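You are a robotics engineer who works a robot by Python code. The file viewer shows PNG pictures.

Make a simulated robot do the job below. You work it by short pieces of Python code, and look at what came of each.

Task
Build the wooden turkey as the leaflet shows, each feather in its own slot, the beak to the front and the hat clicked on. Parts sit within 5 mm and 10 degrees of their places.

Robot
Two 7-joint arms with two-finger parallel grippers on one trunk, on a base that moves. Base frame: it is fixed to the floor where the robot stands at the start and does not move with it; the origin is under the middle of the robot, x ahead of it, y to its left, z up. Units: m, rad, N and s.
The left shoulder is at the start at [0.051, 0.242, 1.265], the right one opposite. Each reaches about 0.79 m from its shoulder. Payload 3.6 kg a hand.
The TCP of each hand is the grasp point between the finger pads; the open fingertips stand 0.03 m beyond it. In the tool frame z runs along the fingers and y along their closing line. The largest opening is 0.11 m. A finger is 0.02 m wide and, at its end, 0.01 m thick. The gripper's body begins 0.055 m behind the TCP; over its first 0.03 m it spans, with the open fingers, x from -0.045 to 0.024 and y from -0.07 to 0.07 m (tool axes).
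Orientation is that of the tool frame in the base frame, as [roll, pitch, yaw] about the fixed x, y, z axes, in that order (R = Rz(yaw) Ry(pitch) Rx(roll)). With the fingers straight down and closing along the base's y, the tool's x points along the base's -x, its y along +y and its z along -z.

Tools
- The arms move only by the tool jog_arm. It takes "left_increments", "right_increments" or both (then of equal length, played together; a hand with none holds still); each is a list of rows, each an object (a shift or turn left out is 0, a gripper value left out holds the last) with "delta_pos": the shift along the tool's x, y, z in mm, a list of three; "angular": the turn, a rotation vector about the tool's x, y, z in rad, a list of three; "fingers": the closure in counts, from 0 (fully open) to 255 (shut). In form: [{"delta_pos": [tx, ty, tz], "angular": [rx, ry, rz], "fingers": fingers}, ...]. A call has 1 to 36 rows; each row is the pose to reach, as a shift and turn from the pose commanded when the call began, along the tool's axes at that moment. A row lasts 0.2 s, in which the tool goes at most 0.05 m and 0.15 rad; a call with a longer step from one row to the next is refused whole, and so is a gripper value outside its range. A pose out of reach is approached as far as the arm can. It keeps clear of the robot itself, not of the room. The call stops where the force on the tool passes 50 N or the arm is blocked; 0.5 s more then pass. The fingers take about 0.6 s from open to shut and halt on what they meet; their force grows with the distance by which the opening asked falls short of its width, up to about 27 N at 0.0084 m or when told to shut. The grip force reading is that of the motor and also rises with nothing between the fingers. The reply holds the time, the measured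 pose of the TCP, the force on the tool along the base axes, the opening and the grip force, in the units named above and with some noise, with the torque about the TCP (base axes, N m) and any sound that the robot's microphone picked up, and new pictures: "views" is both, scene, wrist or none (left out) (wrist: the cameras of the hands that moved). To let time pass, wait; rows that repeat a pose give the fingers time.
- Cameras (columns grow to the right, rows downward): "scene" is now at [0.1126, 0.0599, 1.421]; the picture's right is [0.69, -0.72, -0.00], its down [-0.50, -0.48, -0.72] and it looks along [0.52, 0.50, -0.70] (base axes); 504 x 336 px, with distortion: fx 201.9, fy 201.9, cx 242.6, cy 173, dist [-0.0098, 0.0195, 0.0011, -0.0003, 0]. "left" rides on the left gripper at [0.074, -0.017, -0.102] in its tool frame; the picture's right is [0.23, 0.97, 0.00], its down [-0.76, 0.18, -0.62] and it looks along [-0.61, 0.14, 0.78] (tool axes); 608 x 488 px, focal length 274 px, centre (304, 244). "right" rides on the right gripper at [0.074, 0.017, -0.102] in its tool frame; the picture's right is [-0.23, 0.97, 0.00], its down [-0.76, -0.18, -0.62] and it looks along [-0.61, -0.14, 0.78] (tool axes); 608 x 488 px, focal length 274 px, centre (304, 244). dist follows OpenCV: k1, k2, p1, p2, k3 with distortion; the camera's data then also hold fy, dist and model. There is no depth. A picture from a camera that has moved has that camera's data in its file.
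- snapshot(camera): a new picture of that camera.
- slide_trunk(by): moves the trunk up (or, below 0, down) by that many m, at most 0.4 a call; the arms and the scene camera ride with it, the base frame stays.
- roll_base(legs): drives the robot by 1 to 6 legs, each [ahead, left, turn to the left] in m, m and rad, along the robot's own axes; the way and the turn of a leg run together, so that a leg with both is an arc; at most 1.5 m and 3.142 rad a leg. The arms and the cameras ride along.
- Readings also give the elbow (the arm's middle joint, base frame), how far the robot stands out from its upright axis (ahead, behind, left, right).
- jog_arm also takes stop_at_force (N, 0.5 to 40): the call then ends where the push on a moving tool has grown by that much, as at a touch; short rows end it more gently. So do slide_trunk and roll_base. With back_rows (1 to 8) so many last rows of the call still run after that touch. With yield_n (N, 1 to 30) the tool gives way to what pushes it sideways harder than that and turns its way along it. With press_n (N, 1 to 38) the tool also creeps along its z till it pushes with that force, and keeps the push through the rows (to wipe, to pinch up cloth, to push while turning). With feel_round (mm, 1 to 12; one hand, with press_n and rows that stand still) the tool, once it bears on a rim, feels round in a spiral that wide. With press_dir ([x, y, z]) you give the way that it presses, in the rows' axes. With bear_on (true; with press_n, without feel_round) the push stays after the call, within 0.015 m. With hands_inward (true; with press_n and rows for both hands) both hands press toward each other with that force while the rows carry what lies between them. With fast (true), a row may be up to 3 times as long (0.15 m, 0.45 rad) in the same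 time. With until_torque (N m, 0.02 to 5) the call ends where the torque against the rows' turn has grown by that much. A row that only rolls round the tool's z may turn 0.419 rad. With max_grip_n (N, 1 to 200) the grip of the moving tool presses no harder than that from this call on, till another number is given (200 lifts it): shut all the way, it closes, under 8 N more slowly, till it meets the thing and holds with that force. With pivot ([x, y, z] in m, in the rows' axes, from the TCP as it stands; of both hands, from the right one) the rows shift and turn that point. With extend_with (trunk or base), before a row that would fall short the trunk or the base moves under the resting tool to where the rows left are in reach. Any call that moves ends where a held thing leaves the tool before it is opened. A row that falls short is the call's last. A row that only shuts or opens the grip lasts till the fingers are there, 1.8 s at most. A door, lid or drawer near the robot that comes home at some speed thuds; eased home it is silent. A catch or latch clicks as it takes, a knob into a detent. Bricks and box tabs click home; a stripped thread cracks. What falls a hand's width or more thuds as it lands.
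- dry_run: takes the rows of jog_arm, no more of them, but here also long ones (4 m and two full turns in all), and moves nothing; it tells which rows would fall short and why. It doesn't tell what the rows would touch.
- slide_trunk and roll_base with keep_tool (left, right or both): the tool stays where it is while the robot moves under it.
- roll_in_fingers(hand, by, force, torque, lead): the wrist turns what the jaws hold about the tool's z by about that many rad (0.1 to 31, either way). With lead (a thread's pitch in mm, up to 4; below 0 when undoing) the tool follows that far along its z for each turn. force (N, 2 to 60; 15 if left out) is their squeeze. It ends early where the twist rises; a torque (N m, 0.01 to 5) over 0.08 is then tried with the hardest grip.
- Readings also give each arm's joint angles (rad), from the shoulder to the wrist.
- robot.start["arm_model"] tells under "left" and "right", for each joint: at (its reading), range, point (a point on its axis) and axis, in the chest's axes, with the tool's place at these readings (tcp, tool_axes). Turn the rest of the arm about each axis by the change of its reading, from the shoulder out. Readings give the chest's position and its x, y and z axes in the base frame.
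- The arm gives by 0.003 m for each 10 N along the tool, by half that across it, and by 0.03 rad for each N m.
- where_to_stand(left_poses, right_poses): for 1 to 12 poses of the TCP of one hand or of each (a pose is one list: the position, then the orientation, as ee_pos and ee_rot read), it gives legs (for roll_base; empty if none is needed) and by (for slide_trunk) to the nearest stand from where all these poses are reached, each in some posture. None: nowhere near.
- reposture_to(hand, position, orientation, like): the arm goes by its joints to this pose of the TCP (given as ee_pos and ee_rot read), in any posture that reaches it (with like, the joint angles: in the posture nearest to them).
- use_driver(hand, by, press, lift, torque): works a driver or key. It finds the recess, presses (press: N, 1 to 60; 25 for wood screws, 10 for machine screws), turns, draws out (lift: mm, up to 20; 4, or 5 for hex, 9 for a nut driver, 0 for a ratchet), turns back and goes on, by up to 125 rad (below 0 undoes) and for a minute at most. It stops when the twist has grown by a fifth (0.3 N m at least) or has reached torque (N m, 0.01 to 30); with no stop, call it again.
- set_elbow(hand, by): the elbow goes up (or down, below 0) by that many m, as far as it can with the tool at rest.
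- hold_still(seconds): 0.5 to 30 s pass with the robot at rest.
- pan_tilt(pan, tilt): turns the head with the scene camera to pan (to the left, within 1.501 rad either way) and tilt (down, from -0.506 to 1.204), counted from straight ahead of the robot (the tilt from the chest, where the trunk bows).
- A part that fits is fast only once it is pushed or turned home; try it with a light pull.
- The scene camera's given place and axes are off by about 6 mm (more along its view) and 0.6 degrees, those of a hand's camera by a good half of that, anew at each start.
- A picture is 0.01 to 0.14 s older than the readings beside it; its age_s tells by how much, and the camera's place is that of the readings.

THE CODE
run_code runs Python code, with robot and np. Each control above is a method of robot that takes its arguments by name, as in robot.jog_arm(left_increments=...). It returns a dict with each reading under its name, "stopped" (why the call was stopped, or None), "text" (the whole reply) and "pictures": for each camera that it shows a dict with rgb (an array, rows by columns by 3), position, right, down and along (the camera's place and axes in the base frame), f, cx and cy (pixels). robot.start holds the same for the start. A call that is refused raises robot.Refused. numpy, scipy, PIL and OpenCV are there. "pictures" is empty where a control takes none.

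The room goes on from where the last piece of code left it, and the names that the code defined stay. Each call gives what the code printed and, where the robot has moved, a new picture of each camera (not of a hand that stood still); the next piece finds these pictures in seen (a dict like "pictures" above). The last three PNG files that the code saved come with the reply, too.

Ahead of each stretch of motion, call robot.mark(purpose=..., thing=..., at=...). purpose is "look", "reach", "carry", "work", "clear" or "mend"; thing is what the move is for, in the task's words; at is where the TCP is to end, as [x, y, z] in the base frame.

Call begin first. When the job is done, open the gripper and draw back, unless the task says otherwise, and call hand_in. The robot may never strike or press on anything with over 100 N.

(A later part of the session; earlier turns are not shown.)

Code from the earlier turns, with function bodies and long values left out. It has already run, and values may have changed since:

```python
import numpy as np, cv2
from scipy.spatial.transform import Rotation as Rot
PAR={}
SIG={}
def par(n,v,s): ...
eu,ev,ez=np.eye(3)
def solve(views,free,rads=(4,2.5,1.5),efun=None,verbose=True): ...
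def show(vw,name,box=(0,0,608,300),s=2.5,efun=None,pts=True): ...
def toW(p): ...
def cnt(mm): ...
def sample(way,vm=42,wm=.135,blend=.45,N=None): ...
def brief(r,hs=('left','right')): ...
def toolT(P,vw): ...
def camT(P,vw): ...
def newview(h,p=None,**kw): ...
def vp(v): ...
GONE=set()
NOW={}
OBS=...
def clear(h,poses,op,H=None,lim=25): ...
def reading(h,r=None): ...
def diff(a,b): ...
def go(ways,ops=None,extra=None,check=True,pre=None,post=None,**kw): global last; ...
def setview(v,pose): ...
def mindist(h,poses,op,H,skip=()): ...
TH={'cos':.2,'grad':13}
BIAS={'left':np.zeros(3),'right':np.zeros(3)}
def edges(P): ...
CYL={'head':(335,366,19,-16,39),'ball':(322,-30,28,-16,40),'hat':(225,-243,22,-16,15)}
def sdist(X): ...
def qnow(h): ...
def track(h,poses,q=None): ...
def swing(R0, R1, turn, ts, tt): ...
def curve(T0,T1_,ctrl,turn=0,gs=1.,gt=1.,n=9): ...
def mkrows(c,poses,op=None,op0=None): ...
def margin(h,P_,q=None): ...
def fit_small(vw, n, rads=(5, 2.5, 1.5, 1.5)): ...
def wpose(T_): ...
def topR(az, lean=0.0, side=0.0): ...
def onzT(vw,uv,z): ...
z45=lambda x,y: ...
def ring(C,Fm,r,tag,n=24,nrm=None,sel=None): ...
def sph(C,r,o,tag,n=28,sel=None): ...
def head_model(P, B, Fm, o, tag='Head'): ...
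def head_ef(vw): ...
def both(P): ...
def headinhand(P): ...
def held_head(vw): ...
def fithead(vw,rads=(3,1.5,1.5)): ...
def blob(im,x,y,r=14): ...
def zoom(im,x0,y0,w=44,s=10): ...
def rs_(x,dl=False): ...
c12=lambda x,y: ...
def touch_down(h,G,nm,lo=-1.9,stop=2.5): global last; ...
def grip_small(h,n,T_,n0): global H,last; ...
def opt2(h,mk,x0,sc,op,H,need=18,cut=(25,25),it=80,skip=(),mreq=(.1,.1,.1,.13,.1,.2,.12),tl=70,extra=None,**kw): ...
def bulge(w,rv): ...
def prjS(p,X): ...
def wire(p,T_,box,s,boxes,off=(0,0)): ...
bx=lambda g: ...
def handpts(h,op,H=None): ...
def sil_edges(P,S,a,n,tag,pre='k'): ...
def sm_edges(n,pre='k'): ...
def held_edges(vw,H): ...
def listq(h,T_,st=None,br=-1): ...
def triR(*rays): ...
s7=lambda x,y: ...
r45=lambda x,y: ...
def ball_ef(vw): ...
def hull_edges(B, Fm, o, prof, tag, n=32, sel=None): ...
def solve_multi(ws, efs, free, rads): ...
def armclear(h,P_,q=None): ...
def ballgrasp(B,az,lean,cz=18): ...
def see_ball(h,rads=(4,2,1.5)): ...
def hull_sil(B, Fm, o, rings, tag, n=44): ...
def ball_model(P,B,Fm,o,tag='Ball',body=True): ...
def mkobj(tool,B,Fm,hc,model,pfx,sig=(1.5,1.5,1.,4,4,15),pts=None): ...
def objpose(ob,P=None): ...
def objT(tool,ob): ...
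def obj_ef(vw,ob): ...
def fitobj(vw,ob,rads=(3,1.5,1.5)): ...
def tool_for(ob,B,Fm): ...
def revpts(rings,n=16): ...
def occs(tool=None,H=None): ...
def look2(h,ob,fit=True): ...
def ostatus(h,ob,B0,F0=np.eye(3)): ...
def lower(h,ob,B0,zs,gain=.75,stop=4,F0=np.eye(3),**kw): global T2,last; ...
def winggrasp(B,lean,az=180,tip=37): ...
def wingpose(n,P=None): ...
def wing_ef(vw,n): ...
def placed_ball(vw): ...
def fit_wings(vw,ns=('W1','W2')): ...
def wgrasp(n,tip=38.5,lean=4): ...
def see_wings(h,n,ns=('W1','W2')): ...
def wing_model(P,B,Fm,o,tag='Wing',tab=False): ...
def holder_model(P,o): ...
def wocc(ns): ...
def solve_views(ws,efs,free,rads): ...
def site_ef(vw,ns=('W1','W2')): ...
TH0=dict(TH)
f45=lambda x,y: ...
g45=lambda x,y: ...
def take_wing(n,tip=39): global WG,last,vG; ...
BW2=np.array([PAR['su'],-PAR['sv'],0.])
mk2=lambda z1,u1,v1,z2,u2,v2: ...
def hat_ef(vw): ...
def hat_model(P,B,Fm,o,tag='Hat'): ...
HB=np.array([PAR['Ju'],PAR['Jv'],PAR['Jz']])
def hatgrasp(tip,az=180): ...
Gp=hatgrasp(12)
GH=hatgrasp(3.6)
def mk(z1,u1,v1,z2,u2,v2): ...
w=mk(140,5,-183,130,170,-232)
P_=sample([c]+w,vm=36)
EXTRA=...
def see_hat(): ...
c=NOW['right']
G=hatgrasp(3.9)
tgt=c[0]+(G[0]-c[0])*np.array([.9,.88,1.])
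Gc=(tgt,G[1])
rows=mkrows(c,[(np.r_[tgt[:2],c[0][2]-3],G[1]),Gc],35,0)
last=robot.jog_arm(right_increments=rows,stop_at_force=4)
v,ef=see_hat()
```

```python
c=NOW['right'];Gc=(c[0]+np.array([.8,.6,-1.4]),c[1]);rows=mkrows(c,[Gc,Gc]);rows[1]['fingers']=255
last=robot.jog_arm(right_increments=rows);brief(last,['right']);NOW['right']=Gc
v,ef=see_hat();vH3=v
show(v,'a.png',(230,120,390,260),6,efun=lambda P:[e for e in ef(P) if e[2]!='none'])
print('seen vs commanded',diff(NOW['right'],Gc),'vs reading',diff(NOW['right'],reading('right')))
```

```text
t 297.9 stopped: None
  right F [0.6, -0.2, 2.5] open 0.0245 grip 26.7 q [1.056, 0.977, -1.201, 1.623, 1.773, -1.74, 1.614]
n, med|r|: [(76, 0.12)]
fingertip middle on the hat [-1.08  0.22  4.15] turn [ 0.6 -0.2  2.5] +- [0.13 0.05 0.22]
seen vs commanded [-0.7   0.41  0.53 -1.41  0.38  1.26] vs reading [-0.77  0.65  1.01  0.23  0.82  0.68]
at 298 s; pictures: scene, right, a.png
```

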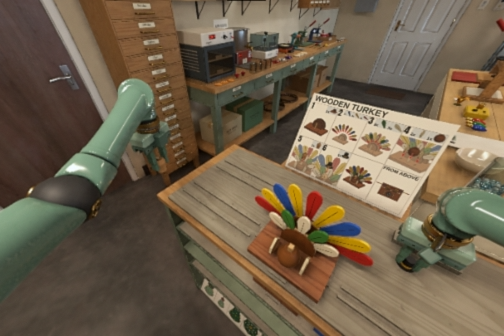

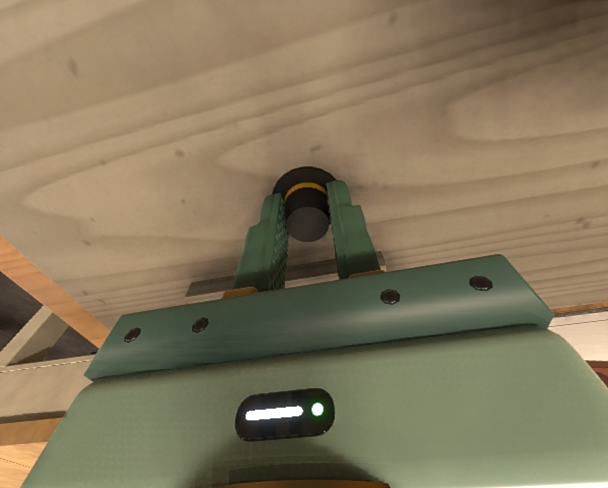

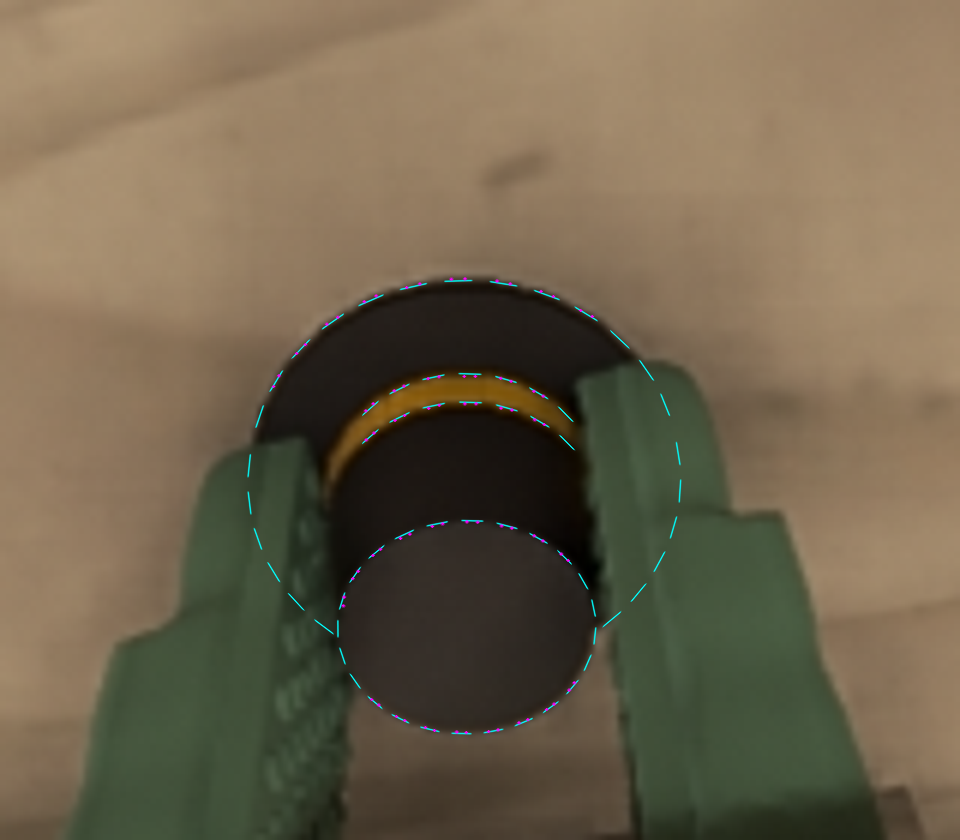

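```python
HT=mkobj(NOW['right'],HB,np.eye(3),4,hat_model,'ht',sig=(.4,.4,.3,8,25,1),pts=revpts([(0,21),(2.5,21),(8,13),(25.5,11),(0,10)]))
HT['boxes']=[([-22,-22,-1],[22,22,3.5]),([-14,-14,0],[14,14,26.5])]
TH.update(TH0)
vL=newview('left',skip=set(GONE));setview(vL,reading('left'));v2=fithead(vL);b,f=headinhand(PAR);print(b.round(2),f.round(3).tolist())
NOW['left']=(reading('left')[0]+BIAS['left'],reading('left')[1]);c=NOW['left'];print(c[0],reading('left')[0])
HD=mkobj(c,c[0]+c[1]@b,c[1]@f,32,head_model,'hd',sig=(.4,.4,.3,8,12,25),pts=np.vstack([revpts([(0,13.5),(10,13.5),(20,14),(32,18),(46,12),(55,4)]),[[28.7,0,29],[22,0,20]]]))
HD['boxes']=[([-14.5,-14.5,-1],[14.5,14.5,20]),([-19,-19,17],[19,19,47]),([17,-6,14],[30,6,35])]
FH=np.diag([-1.,-1,1]);BH=np.array([PAR['pu'],0,50.5])
Tend=tool_for(HD,BH,FH);print(Tend);clear('left',[Tend],35,HD);clear('left',[Tend],48,None);listq('left',Tend);print(qnow('left'))
show(v2,'a.png',(220,100,400,280),5,efun=held_head(vL))
```

```text
n, med|r|: [(53, 0.23)]
head in hand [ 0.28 -0.28 -0.41  2.13  2.5  -0.22] +- [0.15 0.07 0.21 3.45 3.7  3.91]
[-0.13 -0.48 49.64] [[1.0, 0.007, 0.004], [0.007, -1.0, 0.004], [0.004, -0.004, -1.0]]
[  8.7503 459.2783 125.1253] [  9.6503 458.9783 127.0253]
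(array([ 40.0909,   0.2751, 100.1369]), array([[-1.    , -0.0074, -0.004 ],
       [-0.0074,  1.    ,  0.0041],
       [ 0.004 ,  0.0042, -1.    ]]))
clear: held-body4 -0.0@0, held-post 5.0@0, held-body3 8.5@0, finger-post 12.2@0, held-body2 13.5@0, finger-body4 19.6@0, finger-wingL 21.9@0, finger-wingR 22.2@0, held-body 24.5@0, held-wingL 25.0@0, held-wingR 25.0@0 / 1
clear: finger-post 18.3@0, finger-wingR 19.6@0, finger-wingL 19.7@0, finger-body4 21.0@0 / 1
    [2.22, -0.3, -2.49, 1.56, 2.71, -0.83, 0.88] 0.08 [-133.0, 110.0, 494.0]
    [1.88, -0.01, -2.05, 1.56, 2.2, -1.31, 1.36] 0.39 [-127.0, 201.0, 412.0]
    [1.59, 0.08, -1.71, 1.56, 2.04, -1.72, 1.55] 0.48 [-133.0, 227.0, 332.0]
    [1.33, 0.08, -1.39, 1.56, 1.97, -2.12, 1.7] 0.48 [-146.0, 219.0, 260.0]
    [1.15, 0.02, -1.18, 1.56, 1.97, -2.44, 1.82] 0.42 [-157.0, 197.0, 213.0]
    [1.0, -0.05, -1.0, 1.56, 2.04, -2.78, 1.99] 0.08 [-167.0, 168.0, 179.0]
[ 1.157  0.424 -0.335  0.929  1.511 -2.498 -0.759]
at 298 s; pictures: a.png
```

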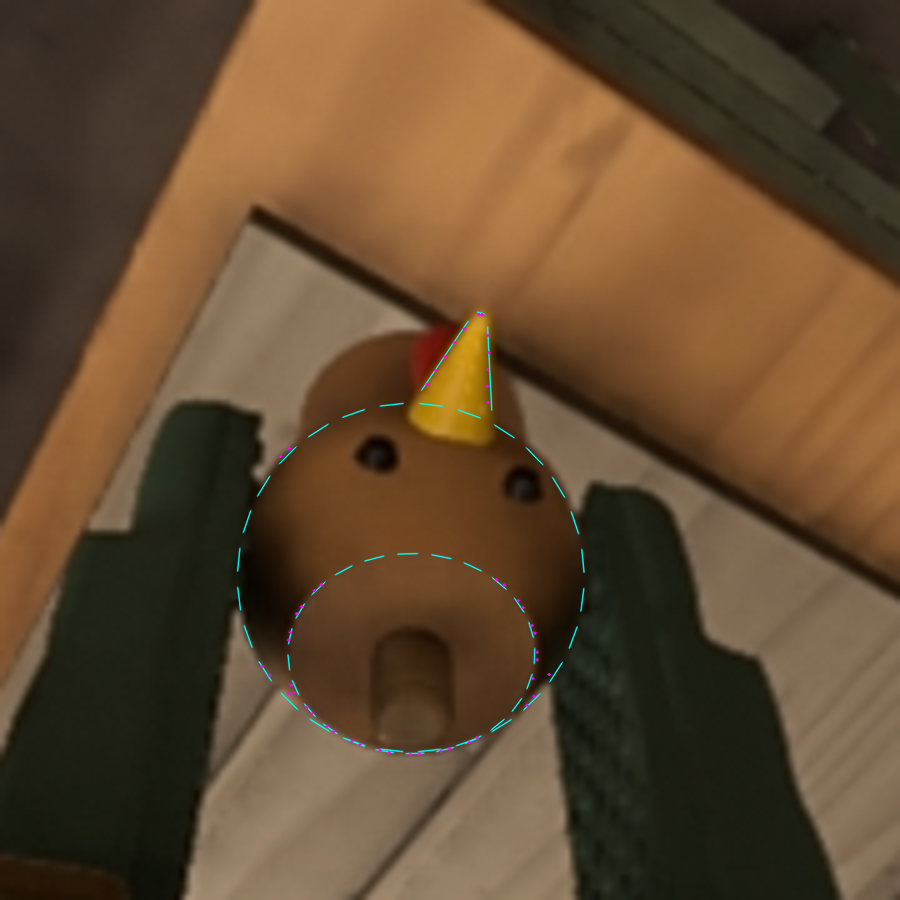

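```python
Tpre=tool_for(HD,BH+ez*28,FH)
def mk(z1,u1,v1,z2,u2,v2):
    return curve(c,(Tpre[0]+ez*10,Tpre[1]),[np.array([u1,v1,z1]),np.array([u2,v2,z2])],gt=.8)+[Tpre]
w=mk(150,0,300,175,25,50)
P_=sample([c]+w,vm=36);clear('left',P_,35,HD,lim=40);print(armclear('left',P_));print(np.array([p[0] for p in P_]).round(0).tolist())
print(robot.dry_run(left_increments=mkrows(c,P_))['text'][:200]);print([t[0].round(2).tolist() for t in track('left',P_)][::3])
```

```text
clear: held-post 14.4@14, held-body4 28.0@14, held-f+0 29.5@14, body-b+0 29.9@14, held-arcf 32.5@14, finger-post 34.8@14, held-body3 36.5@14, held-wingL 37.2@14, held-wingR 37.2@14, finger-f-30 37.3@14, finger-f+0 37.4@14, finger-f+30 37.7@14, held-f+30 38.3@14, held-f-30 38.3@14 / 15
(np.float64(97.0), 'b+0')
[[8.0, 442.0, 128.0], [7.0, 408.0, 133.0], [7.0, 373.0, 137.0], [8.0, 339.0, 141.0], [9.0, 304.0, 145.0], [10.0, 270.0, 149.0], [12.0, 235.0, 151.0], [15.0, 201.0, 154.0], [18.0, 166.0, 155.0], [21.0, 132.0, 156.0], [25.0, 97.0, 156.0], [29.0, 63.0, 154.0], [34.0, 29.0, 149.0], [39.0, 4.0, 140.0], [40.0, 0.0, 128.0]]
every row is in reach
[[1.11, 0.42, -0.33, 1.03, 1.6, -2.59, -0.58], [1.07, 0.52, -0.64, 1.44, 2.11, -2.74, 0.32], [1.18, 0.52, -0.93, 1.65, 2.21, -2.58, 0.85], [1.3, 0.37, -1.14, 1.72, 2.21, -2.45, 1.32], [1.36, 0.14, -1.28, 1.64, 2.14, -2.32, 1.72]]
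at 298 s; pictures: scene
```

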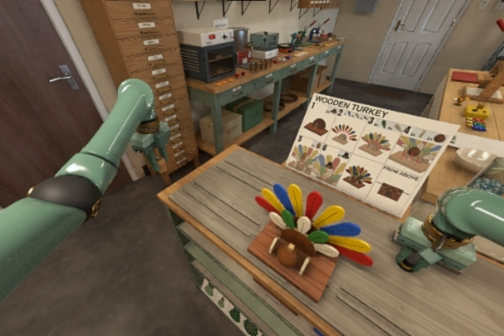

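```python
robot.mark(purpose='carry',thing='head',at=toW(Tend[0]))
go({'left':w},vm=36)
v=look2('left',HD);ostatus('left',HD,BH,FH);vh1=v
show(v,'a.png',(100,20,520,320),2.6)
show(dict(v,tags=None,M=v['Mh']),'b.png',(230,110,390,270),6,efun=obj_ef(v,HD))
```

```text
t 301.3 stopped: None
  left F [0.5, -0.1, -0.4] open 0.0346 grip 26.8 q [1.422, 0.073, -1.407, 1.58, 2.072, -2.133, 1.738]
  reading-target [ 1.   -1.15  0.79 -1.59  1.02 -0.57]
n, med|r|: [(48, 0.15)]
in hand [  0.07  -0.23   0.37 -10.43   5.12   5.67] +- [0.14 0.09 0.17 6.05 8.61 5.15]
score 117 view offset [-1.01  1.69 -0.06  0.82 -3.83  0.89] +- [0.16 0.13 0.09]
  vs readings [-1.    1.82  0.01]
foot off (u,v,z) [ 1.14  1.73 29.35] turn mrad [10.2 -7.1  6.9]
at 301 s; pictures: scene, left, a.png, b.png
```

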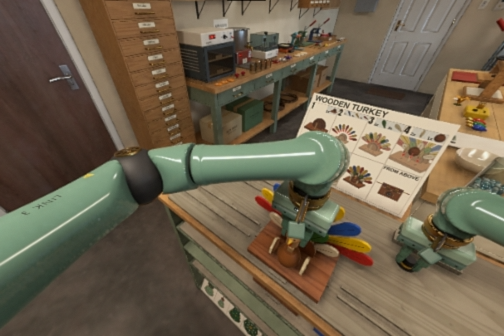

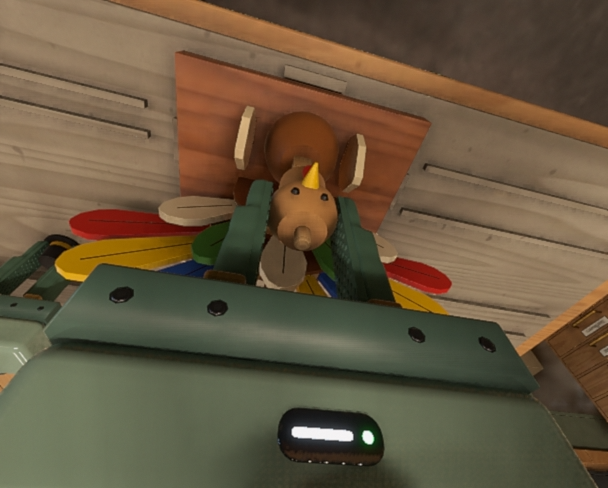

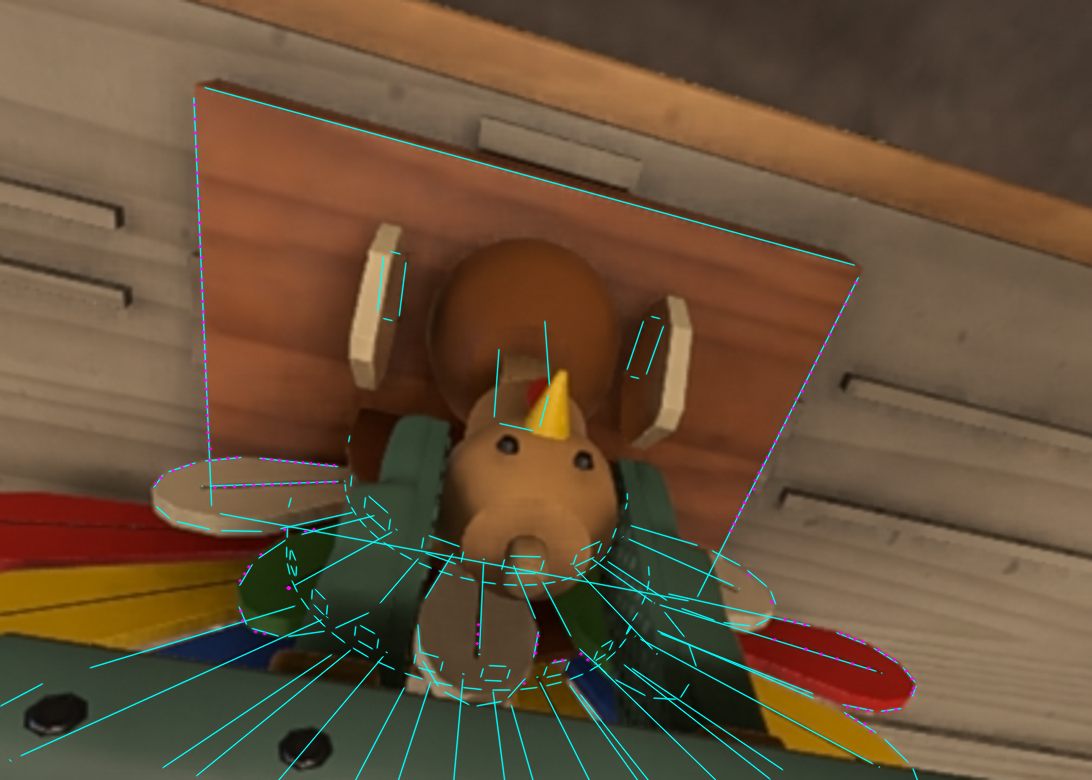

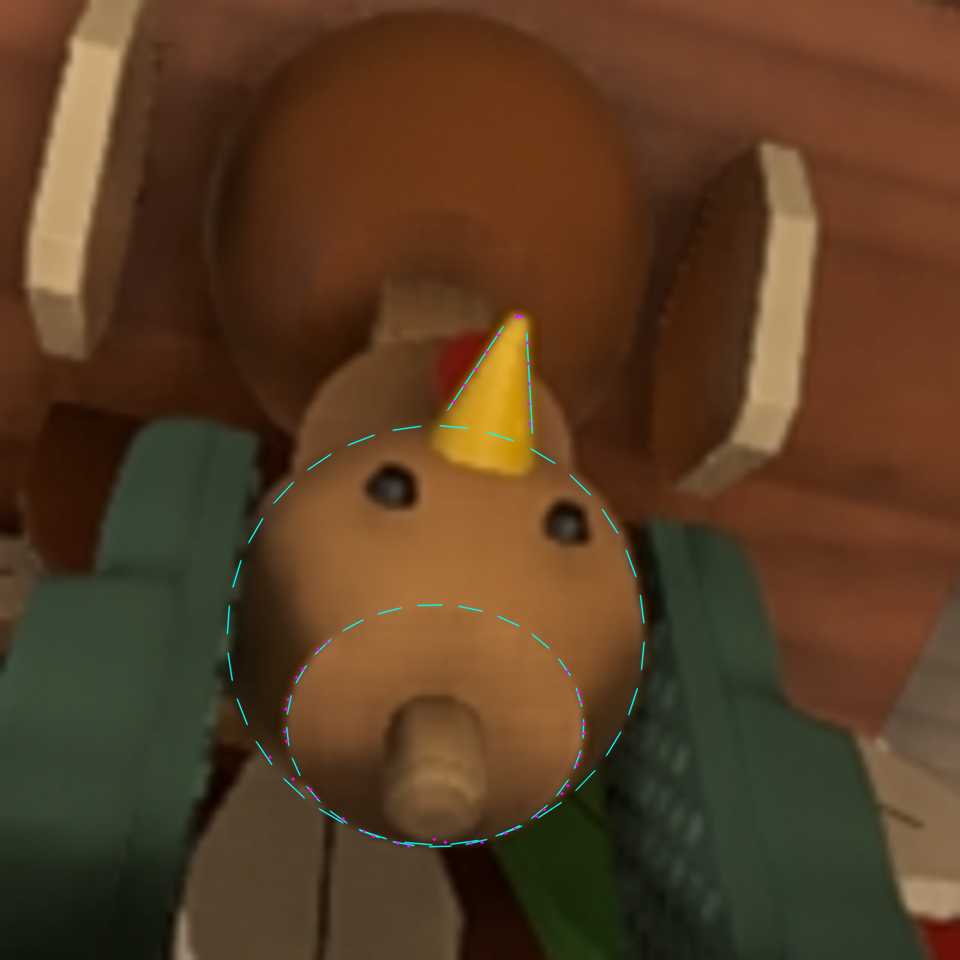

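```python
par('Hn',13.5,.5)
def head_model2(P,B,Fm,o,tag='Head'):
    E=head_model(P,B,Fm,o,tag)
    for i,e in enumerate(ring(B,Fm,P['Hn'],tag,36)):
        a=(i*10+180)%360-180;E.append(e if (-88<a<-42 or 12<a<70) else e[:2]+('none',)+e[3:])
    return E
HD['model']=head_model2
TH['grad']=5
vs=[dict(x,occ=[],skip=()) for x in(vL,vh1)]
w2,ef=solve_multi(vs,[obj_ef(x,HD) for x in vs],HD['K']+['Hn'],(2,1.5,1.5))
print([x.round(3).tolist() for x in objpose(HD)])
show(w2[0],'a.png',(260,140,350,260),8,efun=lambda P:[e for e in ef(P) if e[2]!='none'])
show(w2[1],'b.png',(260,140,350,260),8,efun=lambda P:[e for e in ef(P) if e[2]!='none'])
TH.update(TH0)
```

```text
n, med|r|: [(76, 0.19), (75, 0.24)]
{'hd0': (0.04, 0.1), 'hd1': (-0.11, 0.03), 'hd2': (0.19, 0.13), 'hd3': (-3.42, 1.45), 'hd4': (0.8, 3.45), 'hd5': (2.48, 2.37), 'Hn': (14.17, 0.1)}
[[-0.115, -0.257, 49.443], [[1.0, 0.005, 0.005], [0.005, -1.0, 0.001], [0.005, -0.001, -1.0]]]
at 301 s; pictures: a.png, b.png
```

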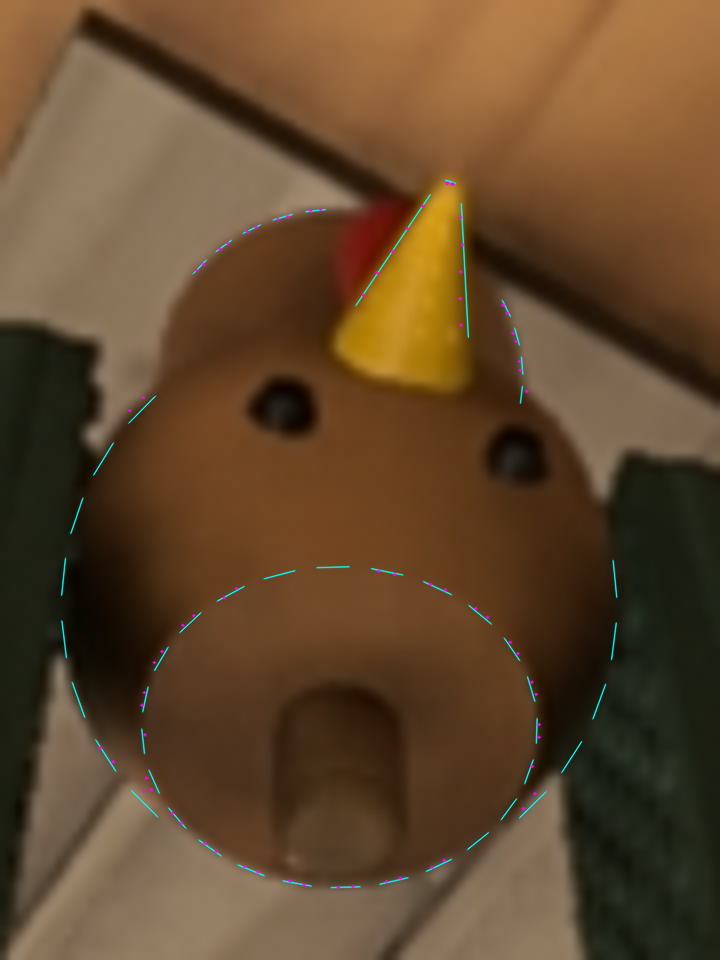

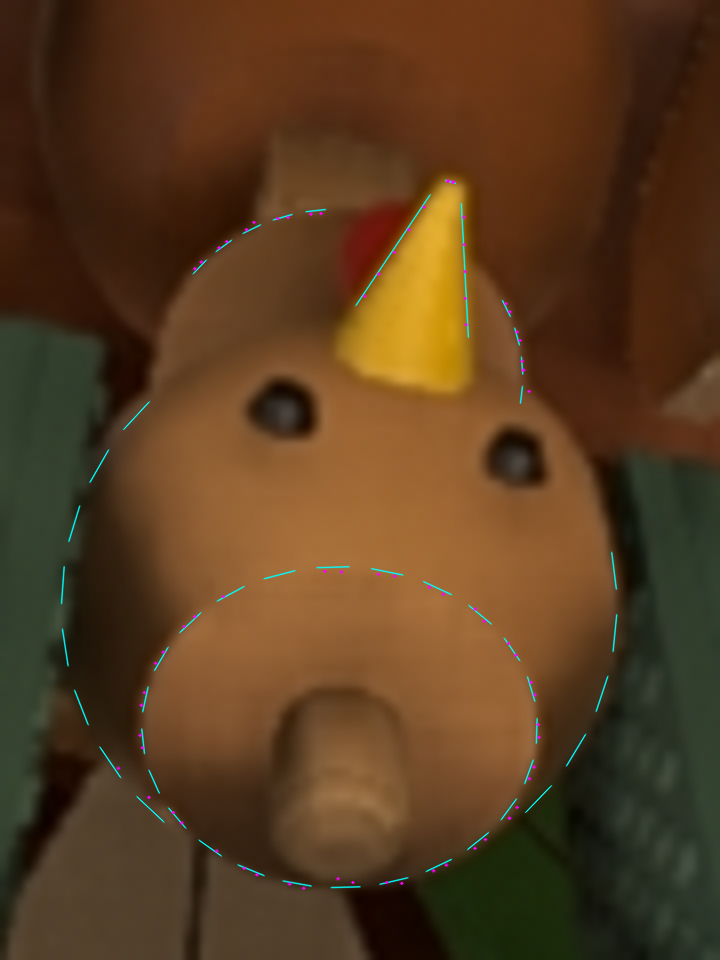

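```python
ostatus('left',HD,BH,FH)
lower('left',HD,BH,[23,18.5],gain=.85,F0=FH)
v=look2('left',HD,fit=False);ostatus('left',HD,BH,FH);vh2=v
show(v,'a.png',(100,20,520,320),2.6)
```

```text
foot off (u,v,z) [ 1.03  1.39 29.17] turn mrad [ 3.2 -2.7  3.7]
t 302.1 stopped: None
  left F [0.5, -0.8, -0.3] open 0.0346 grip 26.9 q [1.401, 0.072, -1.414, 1.578, 2.044, -2.121, 1.728]
  F (u,v,z) [ 0.1 -0.9 -0.3] torque [0.02, -0.04, -0.02] 
score 112 view offset [-3.15  0.91  0.2   0.4  -3.1   1.59] +- [0.13 0.11 0.09]
  vs readings [-2.41  1.14  0.23]
foot off (u,v,z) [-0.29  0.52 19.29] turn mrad [ 1.5 -3.2  1.6]
at 302 s; pictures: scene, left, a.png
```

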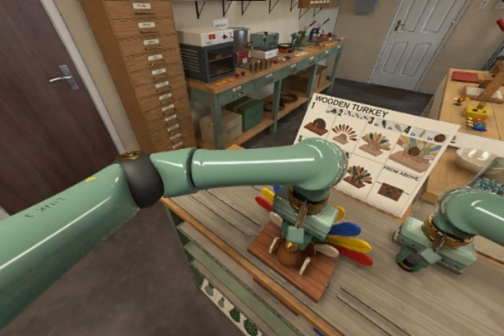

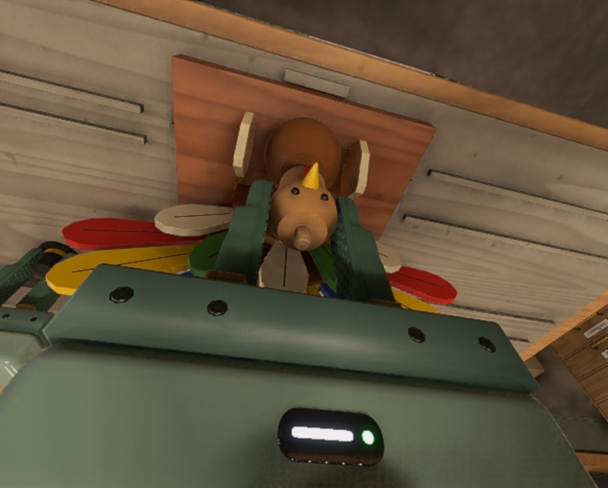

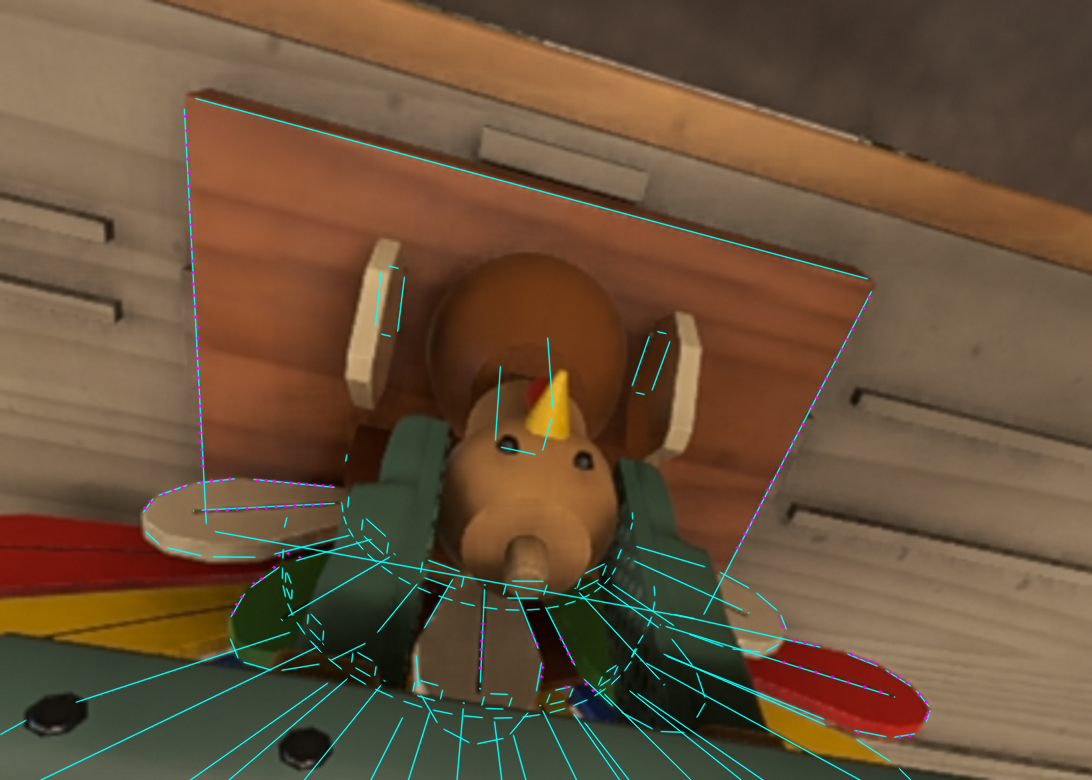

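```python
def front_ef(P):
    E=edges(P)
    for y in np.arange(-90,90,30.):
        E=E+[(np.array([0,y,0.]),np.array([0,y+28,0.]),'edge',ez,None,'base')]
    return E
def refine(v,h,ob,B0,F0,grad=7):
    TH['grad']=grad;sd=solve([v],vp(v),rads=(1.5,1.5),efun=front_ef);TH.update(TH0);NOW[h]=toolT(PAR,v);print(np.round([PAR[k] for k in vp(v)],2));return ostatus(h,ob,B0,F0)
refine(v,'left',HD,BH,FH);show(v,'a.png',(150,40,450,240),3.6,efun=front_ef)
```

```text
n, med|r|: [(220, 0.2)]
[-3.06  0.64  0.08  2.34 -3.7   4.11]
foot off (u,v,z) [-0.26  0.32 19.18] turn mrad [ 3.1 -4.5  4.1]
at 302 s; pictures: a.png
```

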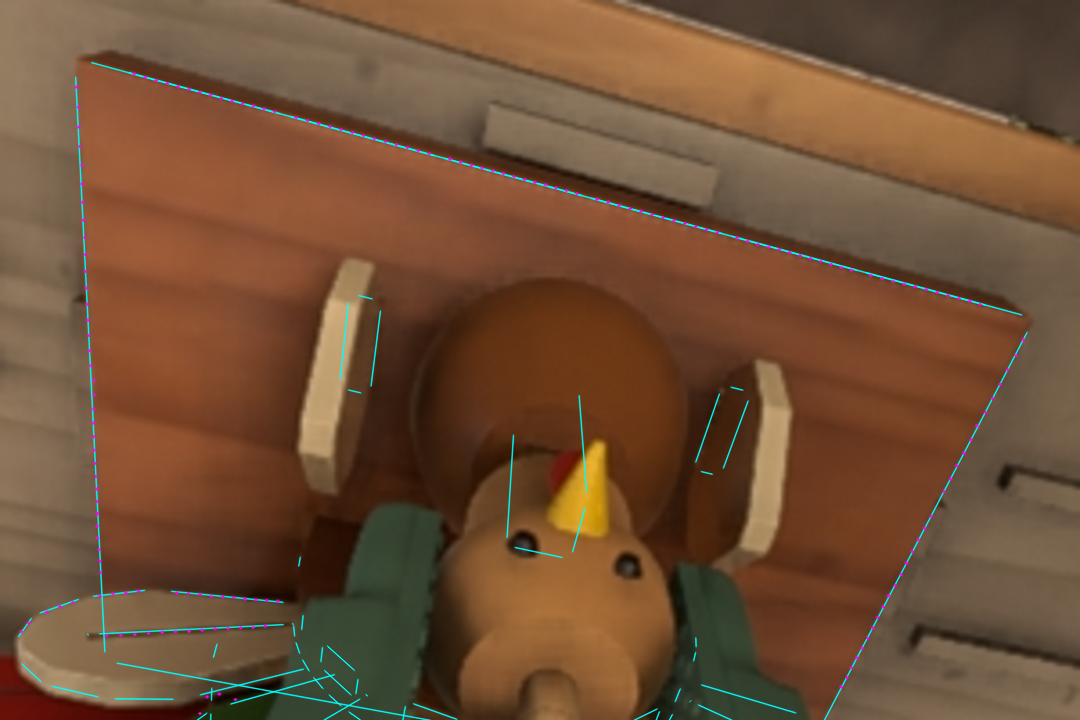

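```python
lower('left',HD,BH,[16.5,13.5,9,4.5,1.5,-1.2],gain=.7,F0=FH)
v=look2('left',HD,fit=False);refine(v,'left',HD,BH,FH);vh3=v
show(v,'a.png',(150,40,450,280),3.6,efun=lambda P:front_ef(P)+[e for e in obj_ef(v,HD)(P) if e[2]!='none'])
vv=dict(v,tags=None,occ=[]);show(vv,'b.png',(240,120,370,260),7,efun=lambda P:[e for e in obj_ef(v,HD)(P) if e[2]!='none'],pts=False)
```

```text
t 304.2 stopped: stopped in row 6 (left hand): the force on the tool changed by as much as was asked; the commanded pose now lies on the row's line, as far along as the tool got
  left F [-1.7, -0.7, 1.4] open 0.0346 grip 26.7 q [1.354, 0.068, -1.421, 1.553, 1.988, -2.093, 1.688]
  F (u,v,z) [-1.8  0.   1.4] torque [0.0, -0.03, 0.02] 
score 124 view offset [-1.65  1.4   1.19  0.97 -3.03  1.42] +- [0.11 0.09 0.08]
  vs readings [-1.52  1.69  0.63]
n, med|r|: [(241, 0.18)]
[-1.7   1.16  1.15  2.86 -4.36  4.06]
foot off (u,v,z) [ 0.71  0.34 -1.16] turn mrad [-1.1  3.3  3.9]
at 304 s; pictures: scene, left, a.png, b.png
```

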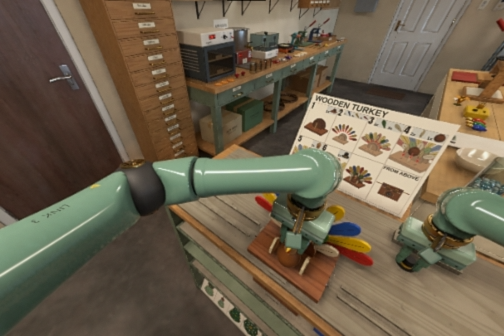

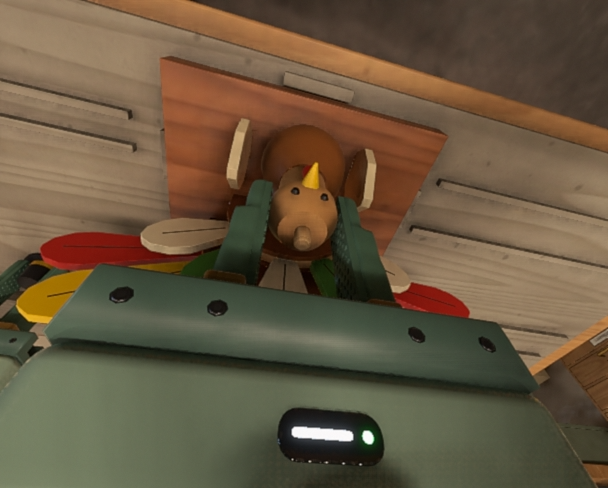

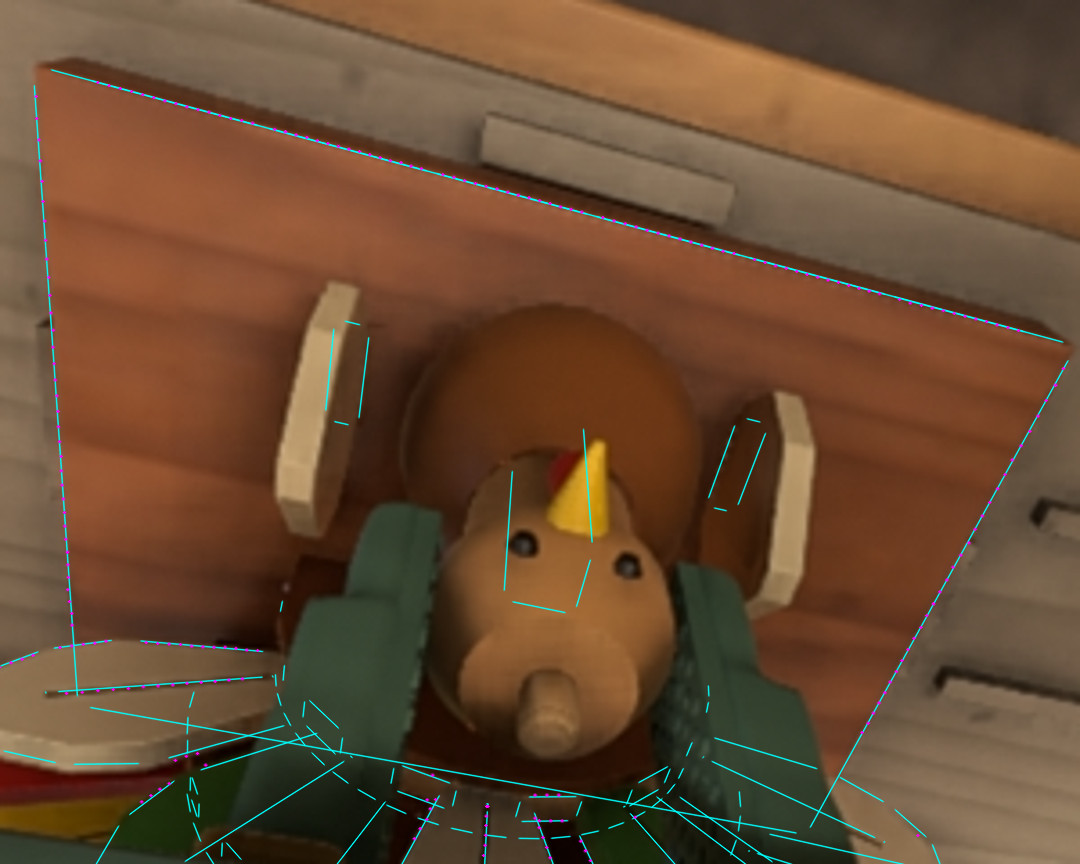

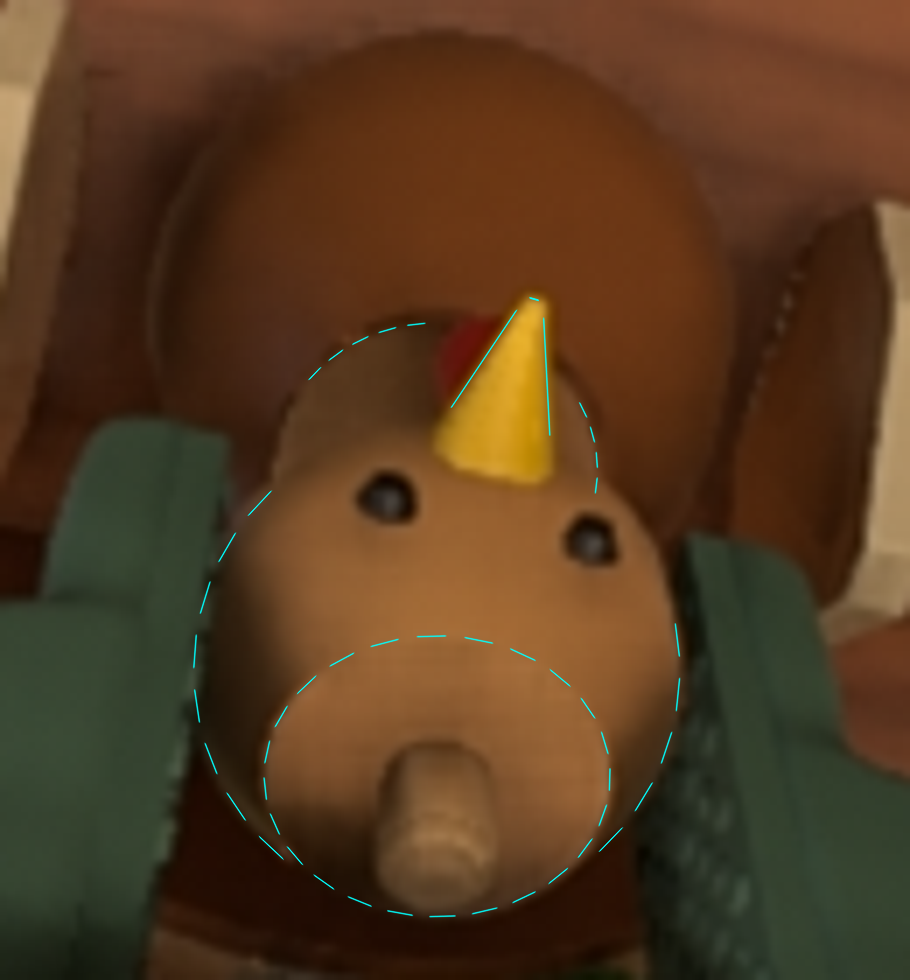

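```python
c=NOW['left'];Tback=(np.array([-35.,200,165]),topR(138,0))
robot.mark(purpose='clear',thing='head',at=toW(Tback[0]))
last=robot.jog_arm(left_increments=[{'fingers':int(cnt(52))}]);brief(last,['left'])
v=look2('left',HD,fit=False);refine(v,'left',HD,BH,FH);vh4=v
for j,s_ in enumerate((1.5,1.5,.6,25,25,40)): par('Y%d'%j,0,s_)
def headpose(P):
    d=np.array([P['Y%d'%j] for j in range(6)]);return np.array([P['pu'],0,49.5])+d[:3],cv2.Rodrigues(d[3:]/1000)[0]@FH
def head_ef(vw): return lambda P:head_model2(P,*headpose(P),camT(P,vw)[0],'Head')
TH['grad']=5;vv=dict(v,tags=None,skip=(),occ=[]);sd=solve([vv],['Y%d'%j for j in range(6)],rads=(2.5,1.5,1.5),efun=head_ef(v));TH.update(TH0)
B,Fm=headpose(PAR);print(B.round(2),np.round([PAR['Y%d'%j] for j in range(3,6)],1),'top',(B+Fm[:,2]*46).round(2),'peg tip',(B+Fm[:,2]*55).round(2))
show(vv,'b.png',(240,120,370,260),7,efun=lambda P:[e for e in head_ef(v)(P) if e[2]!='none'])
```

```text
t 304.8 stopped: None
  left F [-0.2, 0.4, -0.4] open 0.0525 grip 0.0 q [1.354, 0.068, -1.422, 1.555, 1.986, -2.093, 1.689]
score 113 view offset [-1.82  0.9   0.51  0.08 -1.23  0.93] +- [0.11 0.11 0.08]
  vs readings [-1.54  1.01  0.09]
n, med|r|: [(230, 0.19)]
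[-1.83  0.61  0.52  2.1  -1.6   3.95]
foot off (u,v,z) [ 0.42 -0.2  -1.58] turn mrad [-1.1  6.   3.9]
n, med|r|: [(93, 0.13)]
[40.37  0.25 50.34] [ 1.9 -7.1  2.5] top [40.04  0.16 96.34] peg tip [ 39.97   0.14 105.34]
at 305 s; pictures: scene, left, b.png
```

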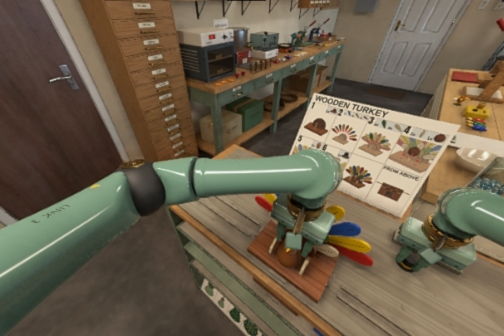

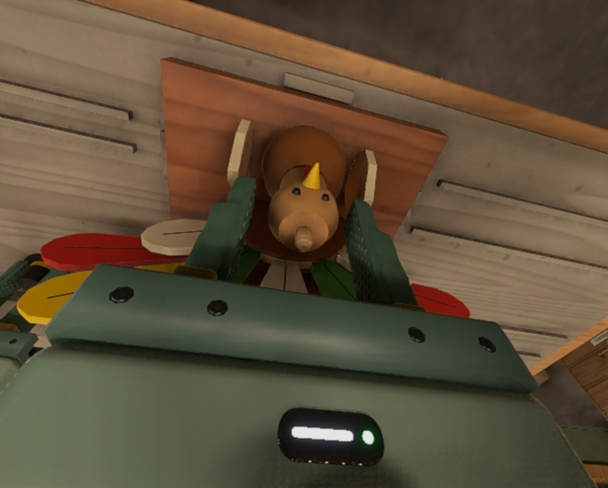

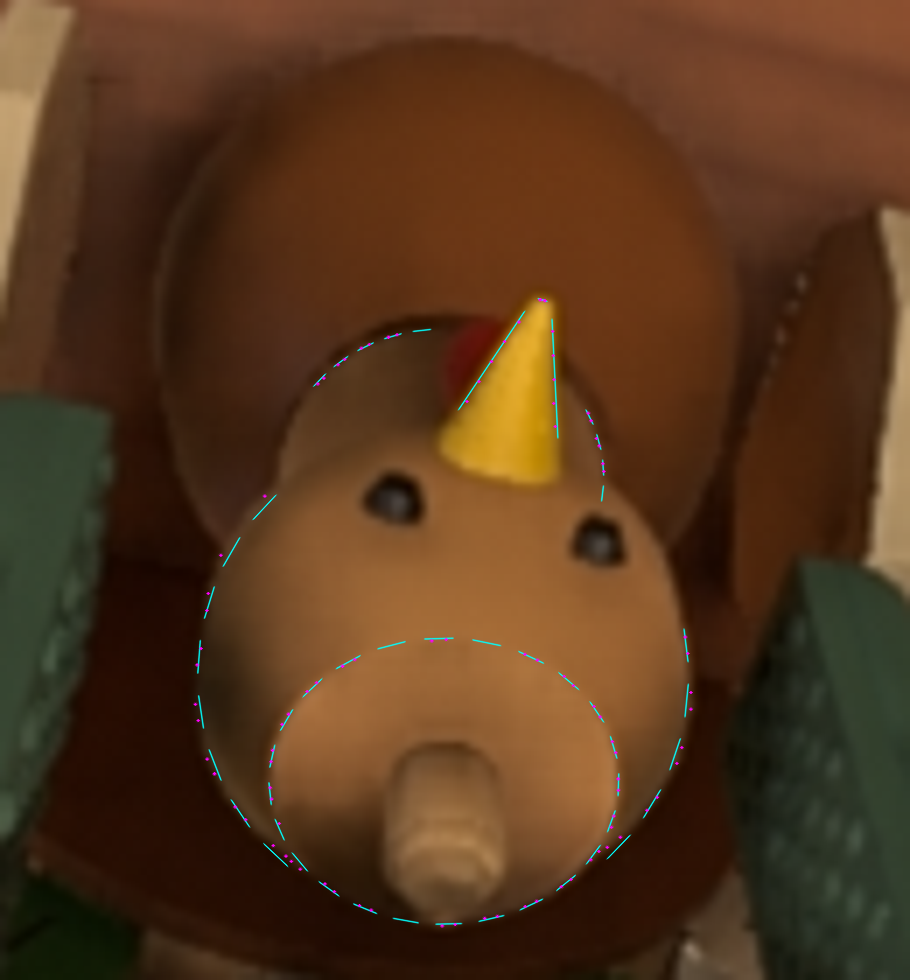

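```python
CYL['head']=(40,0,18.2,50,96.5);CYL['peg']=(40,0,4.2,96,108);OBS['beak']=([11,-5,72],[24,5,85])
c=NOW['left']
w=[(c[0]+ez*30,c[1])]+curve((c[0]+ez*52+np.array([-3,0,0]),c[1]),Tback,[np.array([15,40,180]),np.array([-25,130,175])])
P_=sample([c]+w,vm=36);clear('left',P_,52,None,lim=35);print(np.array([p[0] for p in P_]).round(0).tolist())
assert mindist('left',P_,52,None)>6
go({'left':w},vm=36)
v=look2('left',None);vL2=v
show(v,'a.png',(100,20,520,320),2.6,pts=False)
```

```text
clear: finger-head 7.8@0, finger-peg 21.8@0, finger-beak 21.9@0, body-b+0 27.9@0, finger-post 28.9@0, body-b+18 32.6@0, body-b-18 32.7@0, finger-wingL 35.0@0 / 9
[[41.0, 0.0, 116.0], [37.0, 3.0, 150.0], [23.0, 29.0, 164.0], [8.0, 61.0, 170.0], [-5.0, 93.0, 172.0], [-17.0, 127.0, 172.0], [-27.0, 160.0, 170.0], [-33.0, 187.0, 167.0], [-35.0, 200.0, 165.0]]
t 307.2 stopped: None
  left F [-0.6, 0.4, -0.8] open 0.0525 grip 0.1 q [1.3, 0.651, -1.117, 1.909, 2.281, -2.395, 0.86]
  reading-target [ 1.63 -0.9   0.93 -1.99  3.15 -4.29]
score 31 view offset [-1.19  0.23 -0.85 -2.73 -0.45  2.63] +- [0.65 0.45 0.65]
  vs readings [-0.71  0.43 -1.2 ]
at 307 s; pictures: scene, left, a.png
```

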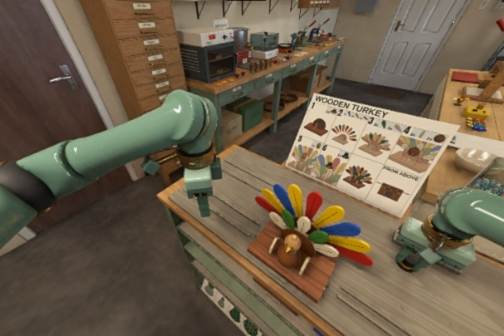

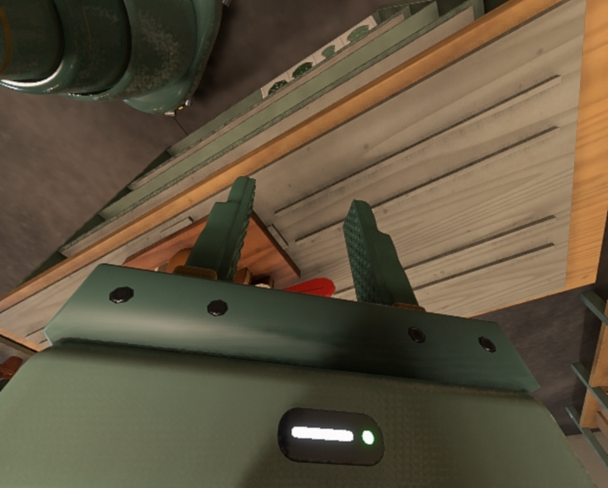

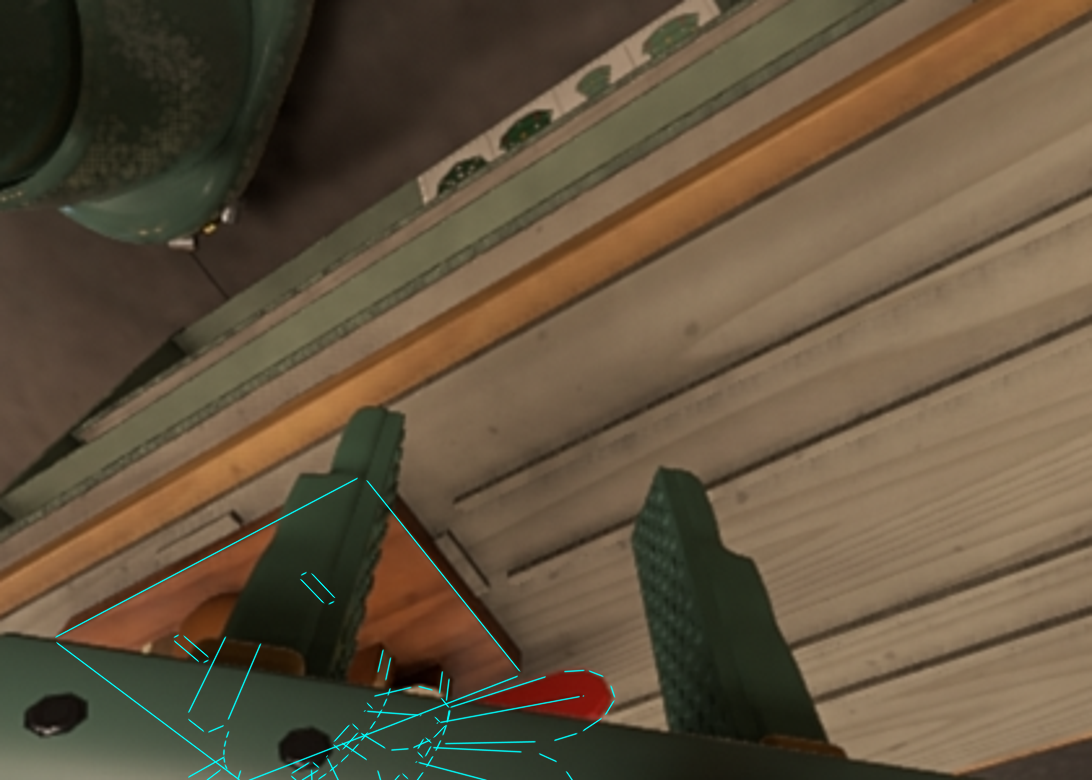

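```python
CYL.pop('hat');CYL.pop('hat2')
EXTRA+=[('Head',np.array([40.,0,50.3]),FH,lo,hi) for lo,hi in HD['boxes']+[([-5,-5,46],[5,5,58])]]
v=newview('right',skip=set(GONE));setview(v,NOW['right']);TH['grad']=7;v2=fitobj(v,HT,rads=(2,1.5));TH.update(TH0);print([x.round(3).tolist() for x in objpose(HT)])
c=NOW['right'];BT=np.array([40.03,.15,96.3])
Tend=tool_for(HT,BT,np.eye(3));Tpre=tool_for(HT,BT+ez*28,np.eye(3));clear('right',[Tend],24.5,HT,lim=35)
def mk(z1,u1,v1,z2,u2,v2):
    return [(c[0]+ez*14,c[1])]+curve((c[0]+ez*30,c[1]),(Tpre[0]+ez*8,Tpre[1]),[np.array([u1,v1,z1]),np.array([u2,v2,z2])])+[Tpre]
w,x=opt2('right',mk,[150,150,-240,200,0,-120],[20,25,25,20,20,25],24.5,HT,need=22,cut=(35,35),it=100,vm=33)
P_=sample([c]+w,vm=33);clear('right',P_[1:],24.5,HT,lim=30);print(armclear('right',P_));print(np.array([p[0] for p in P_]).round(0).tolist())
L=np.vstack(list(handpts('left',52).values()))@NOW['left'][1].T+NOW['left'][0];Rr=np.vstack(list(handpts('right',25).values()))@Tpre[1].T+Tpre[0]
from scipy.spatial import cKDTree;print('hand to hand',cKDTree(L).query(Rr)[0].min())
```

```text
n, med|r|: [(76, 0.1)]
in hand [ 0.   -0.03 -0.16 -1.71  7.43  0.01] +- [0.09 0.08 0.18 4.1  3.31 1.  ]
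[[-1.056, -0.27, 34.313], [[-1.0, -0.003, -0.008], [-0.003, 1.0, 0.002], [0.008, 0.002, -1.0]]]
clear: held-head -0.1@0, finger-head 4.0@0, held-peg 5.6@0, finger-peg 7.7@0, held-beak 11.3@0, finger-beak 17.7@0, held-f+0 26.4@0, held-post 31.4@0, body-b+0 32.6@0, held-f+30 32.9@0, held-f-30 33.1@0 / 1
99 tries
clear 22.2 length 409 rows 14 [159.25, 75.52, -199.14, 198.86, 70.97, -158.87] margins [1.42 0.76 1.14 0.34 0.6  0.75 0.35] end [ 1.51  0.36 -1.43  1.84  2.17 -2.1   2.65] every row is in reach
clear: held-peg 17.3@12, finger-peg 22.0@12, finger-b-54 22.6@5, held-b-54 24.2@6, held-f+0 26.6@12, held-head 27.9@12 / 13
(np.float64(99.0), 'leaflet')
[[228.0, -241.0, 33.0], [213.0, -236.0, 59.0], [188.0, -228.0, 78.0], [164.0, -219.0, 97.0], [140.0, -208.0, 116.0], [118.0, -194.0, 135.0], [98.0, -175.0, 153.0], [81.0, -151.0, 166.0], [69.0, -123.0, 174.0], [59.0, -92.0, 177.0], [51.0, -61.0, 175.0], [45.0, -29.0, 171.0], [40.0, -5.0, 167.0], [39.0, 0.0, 159.0]]
hand to hand 100.79352298630415
at 307 s; pictures: scene
```

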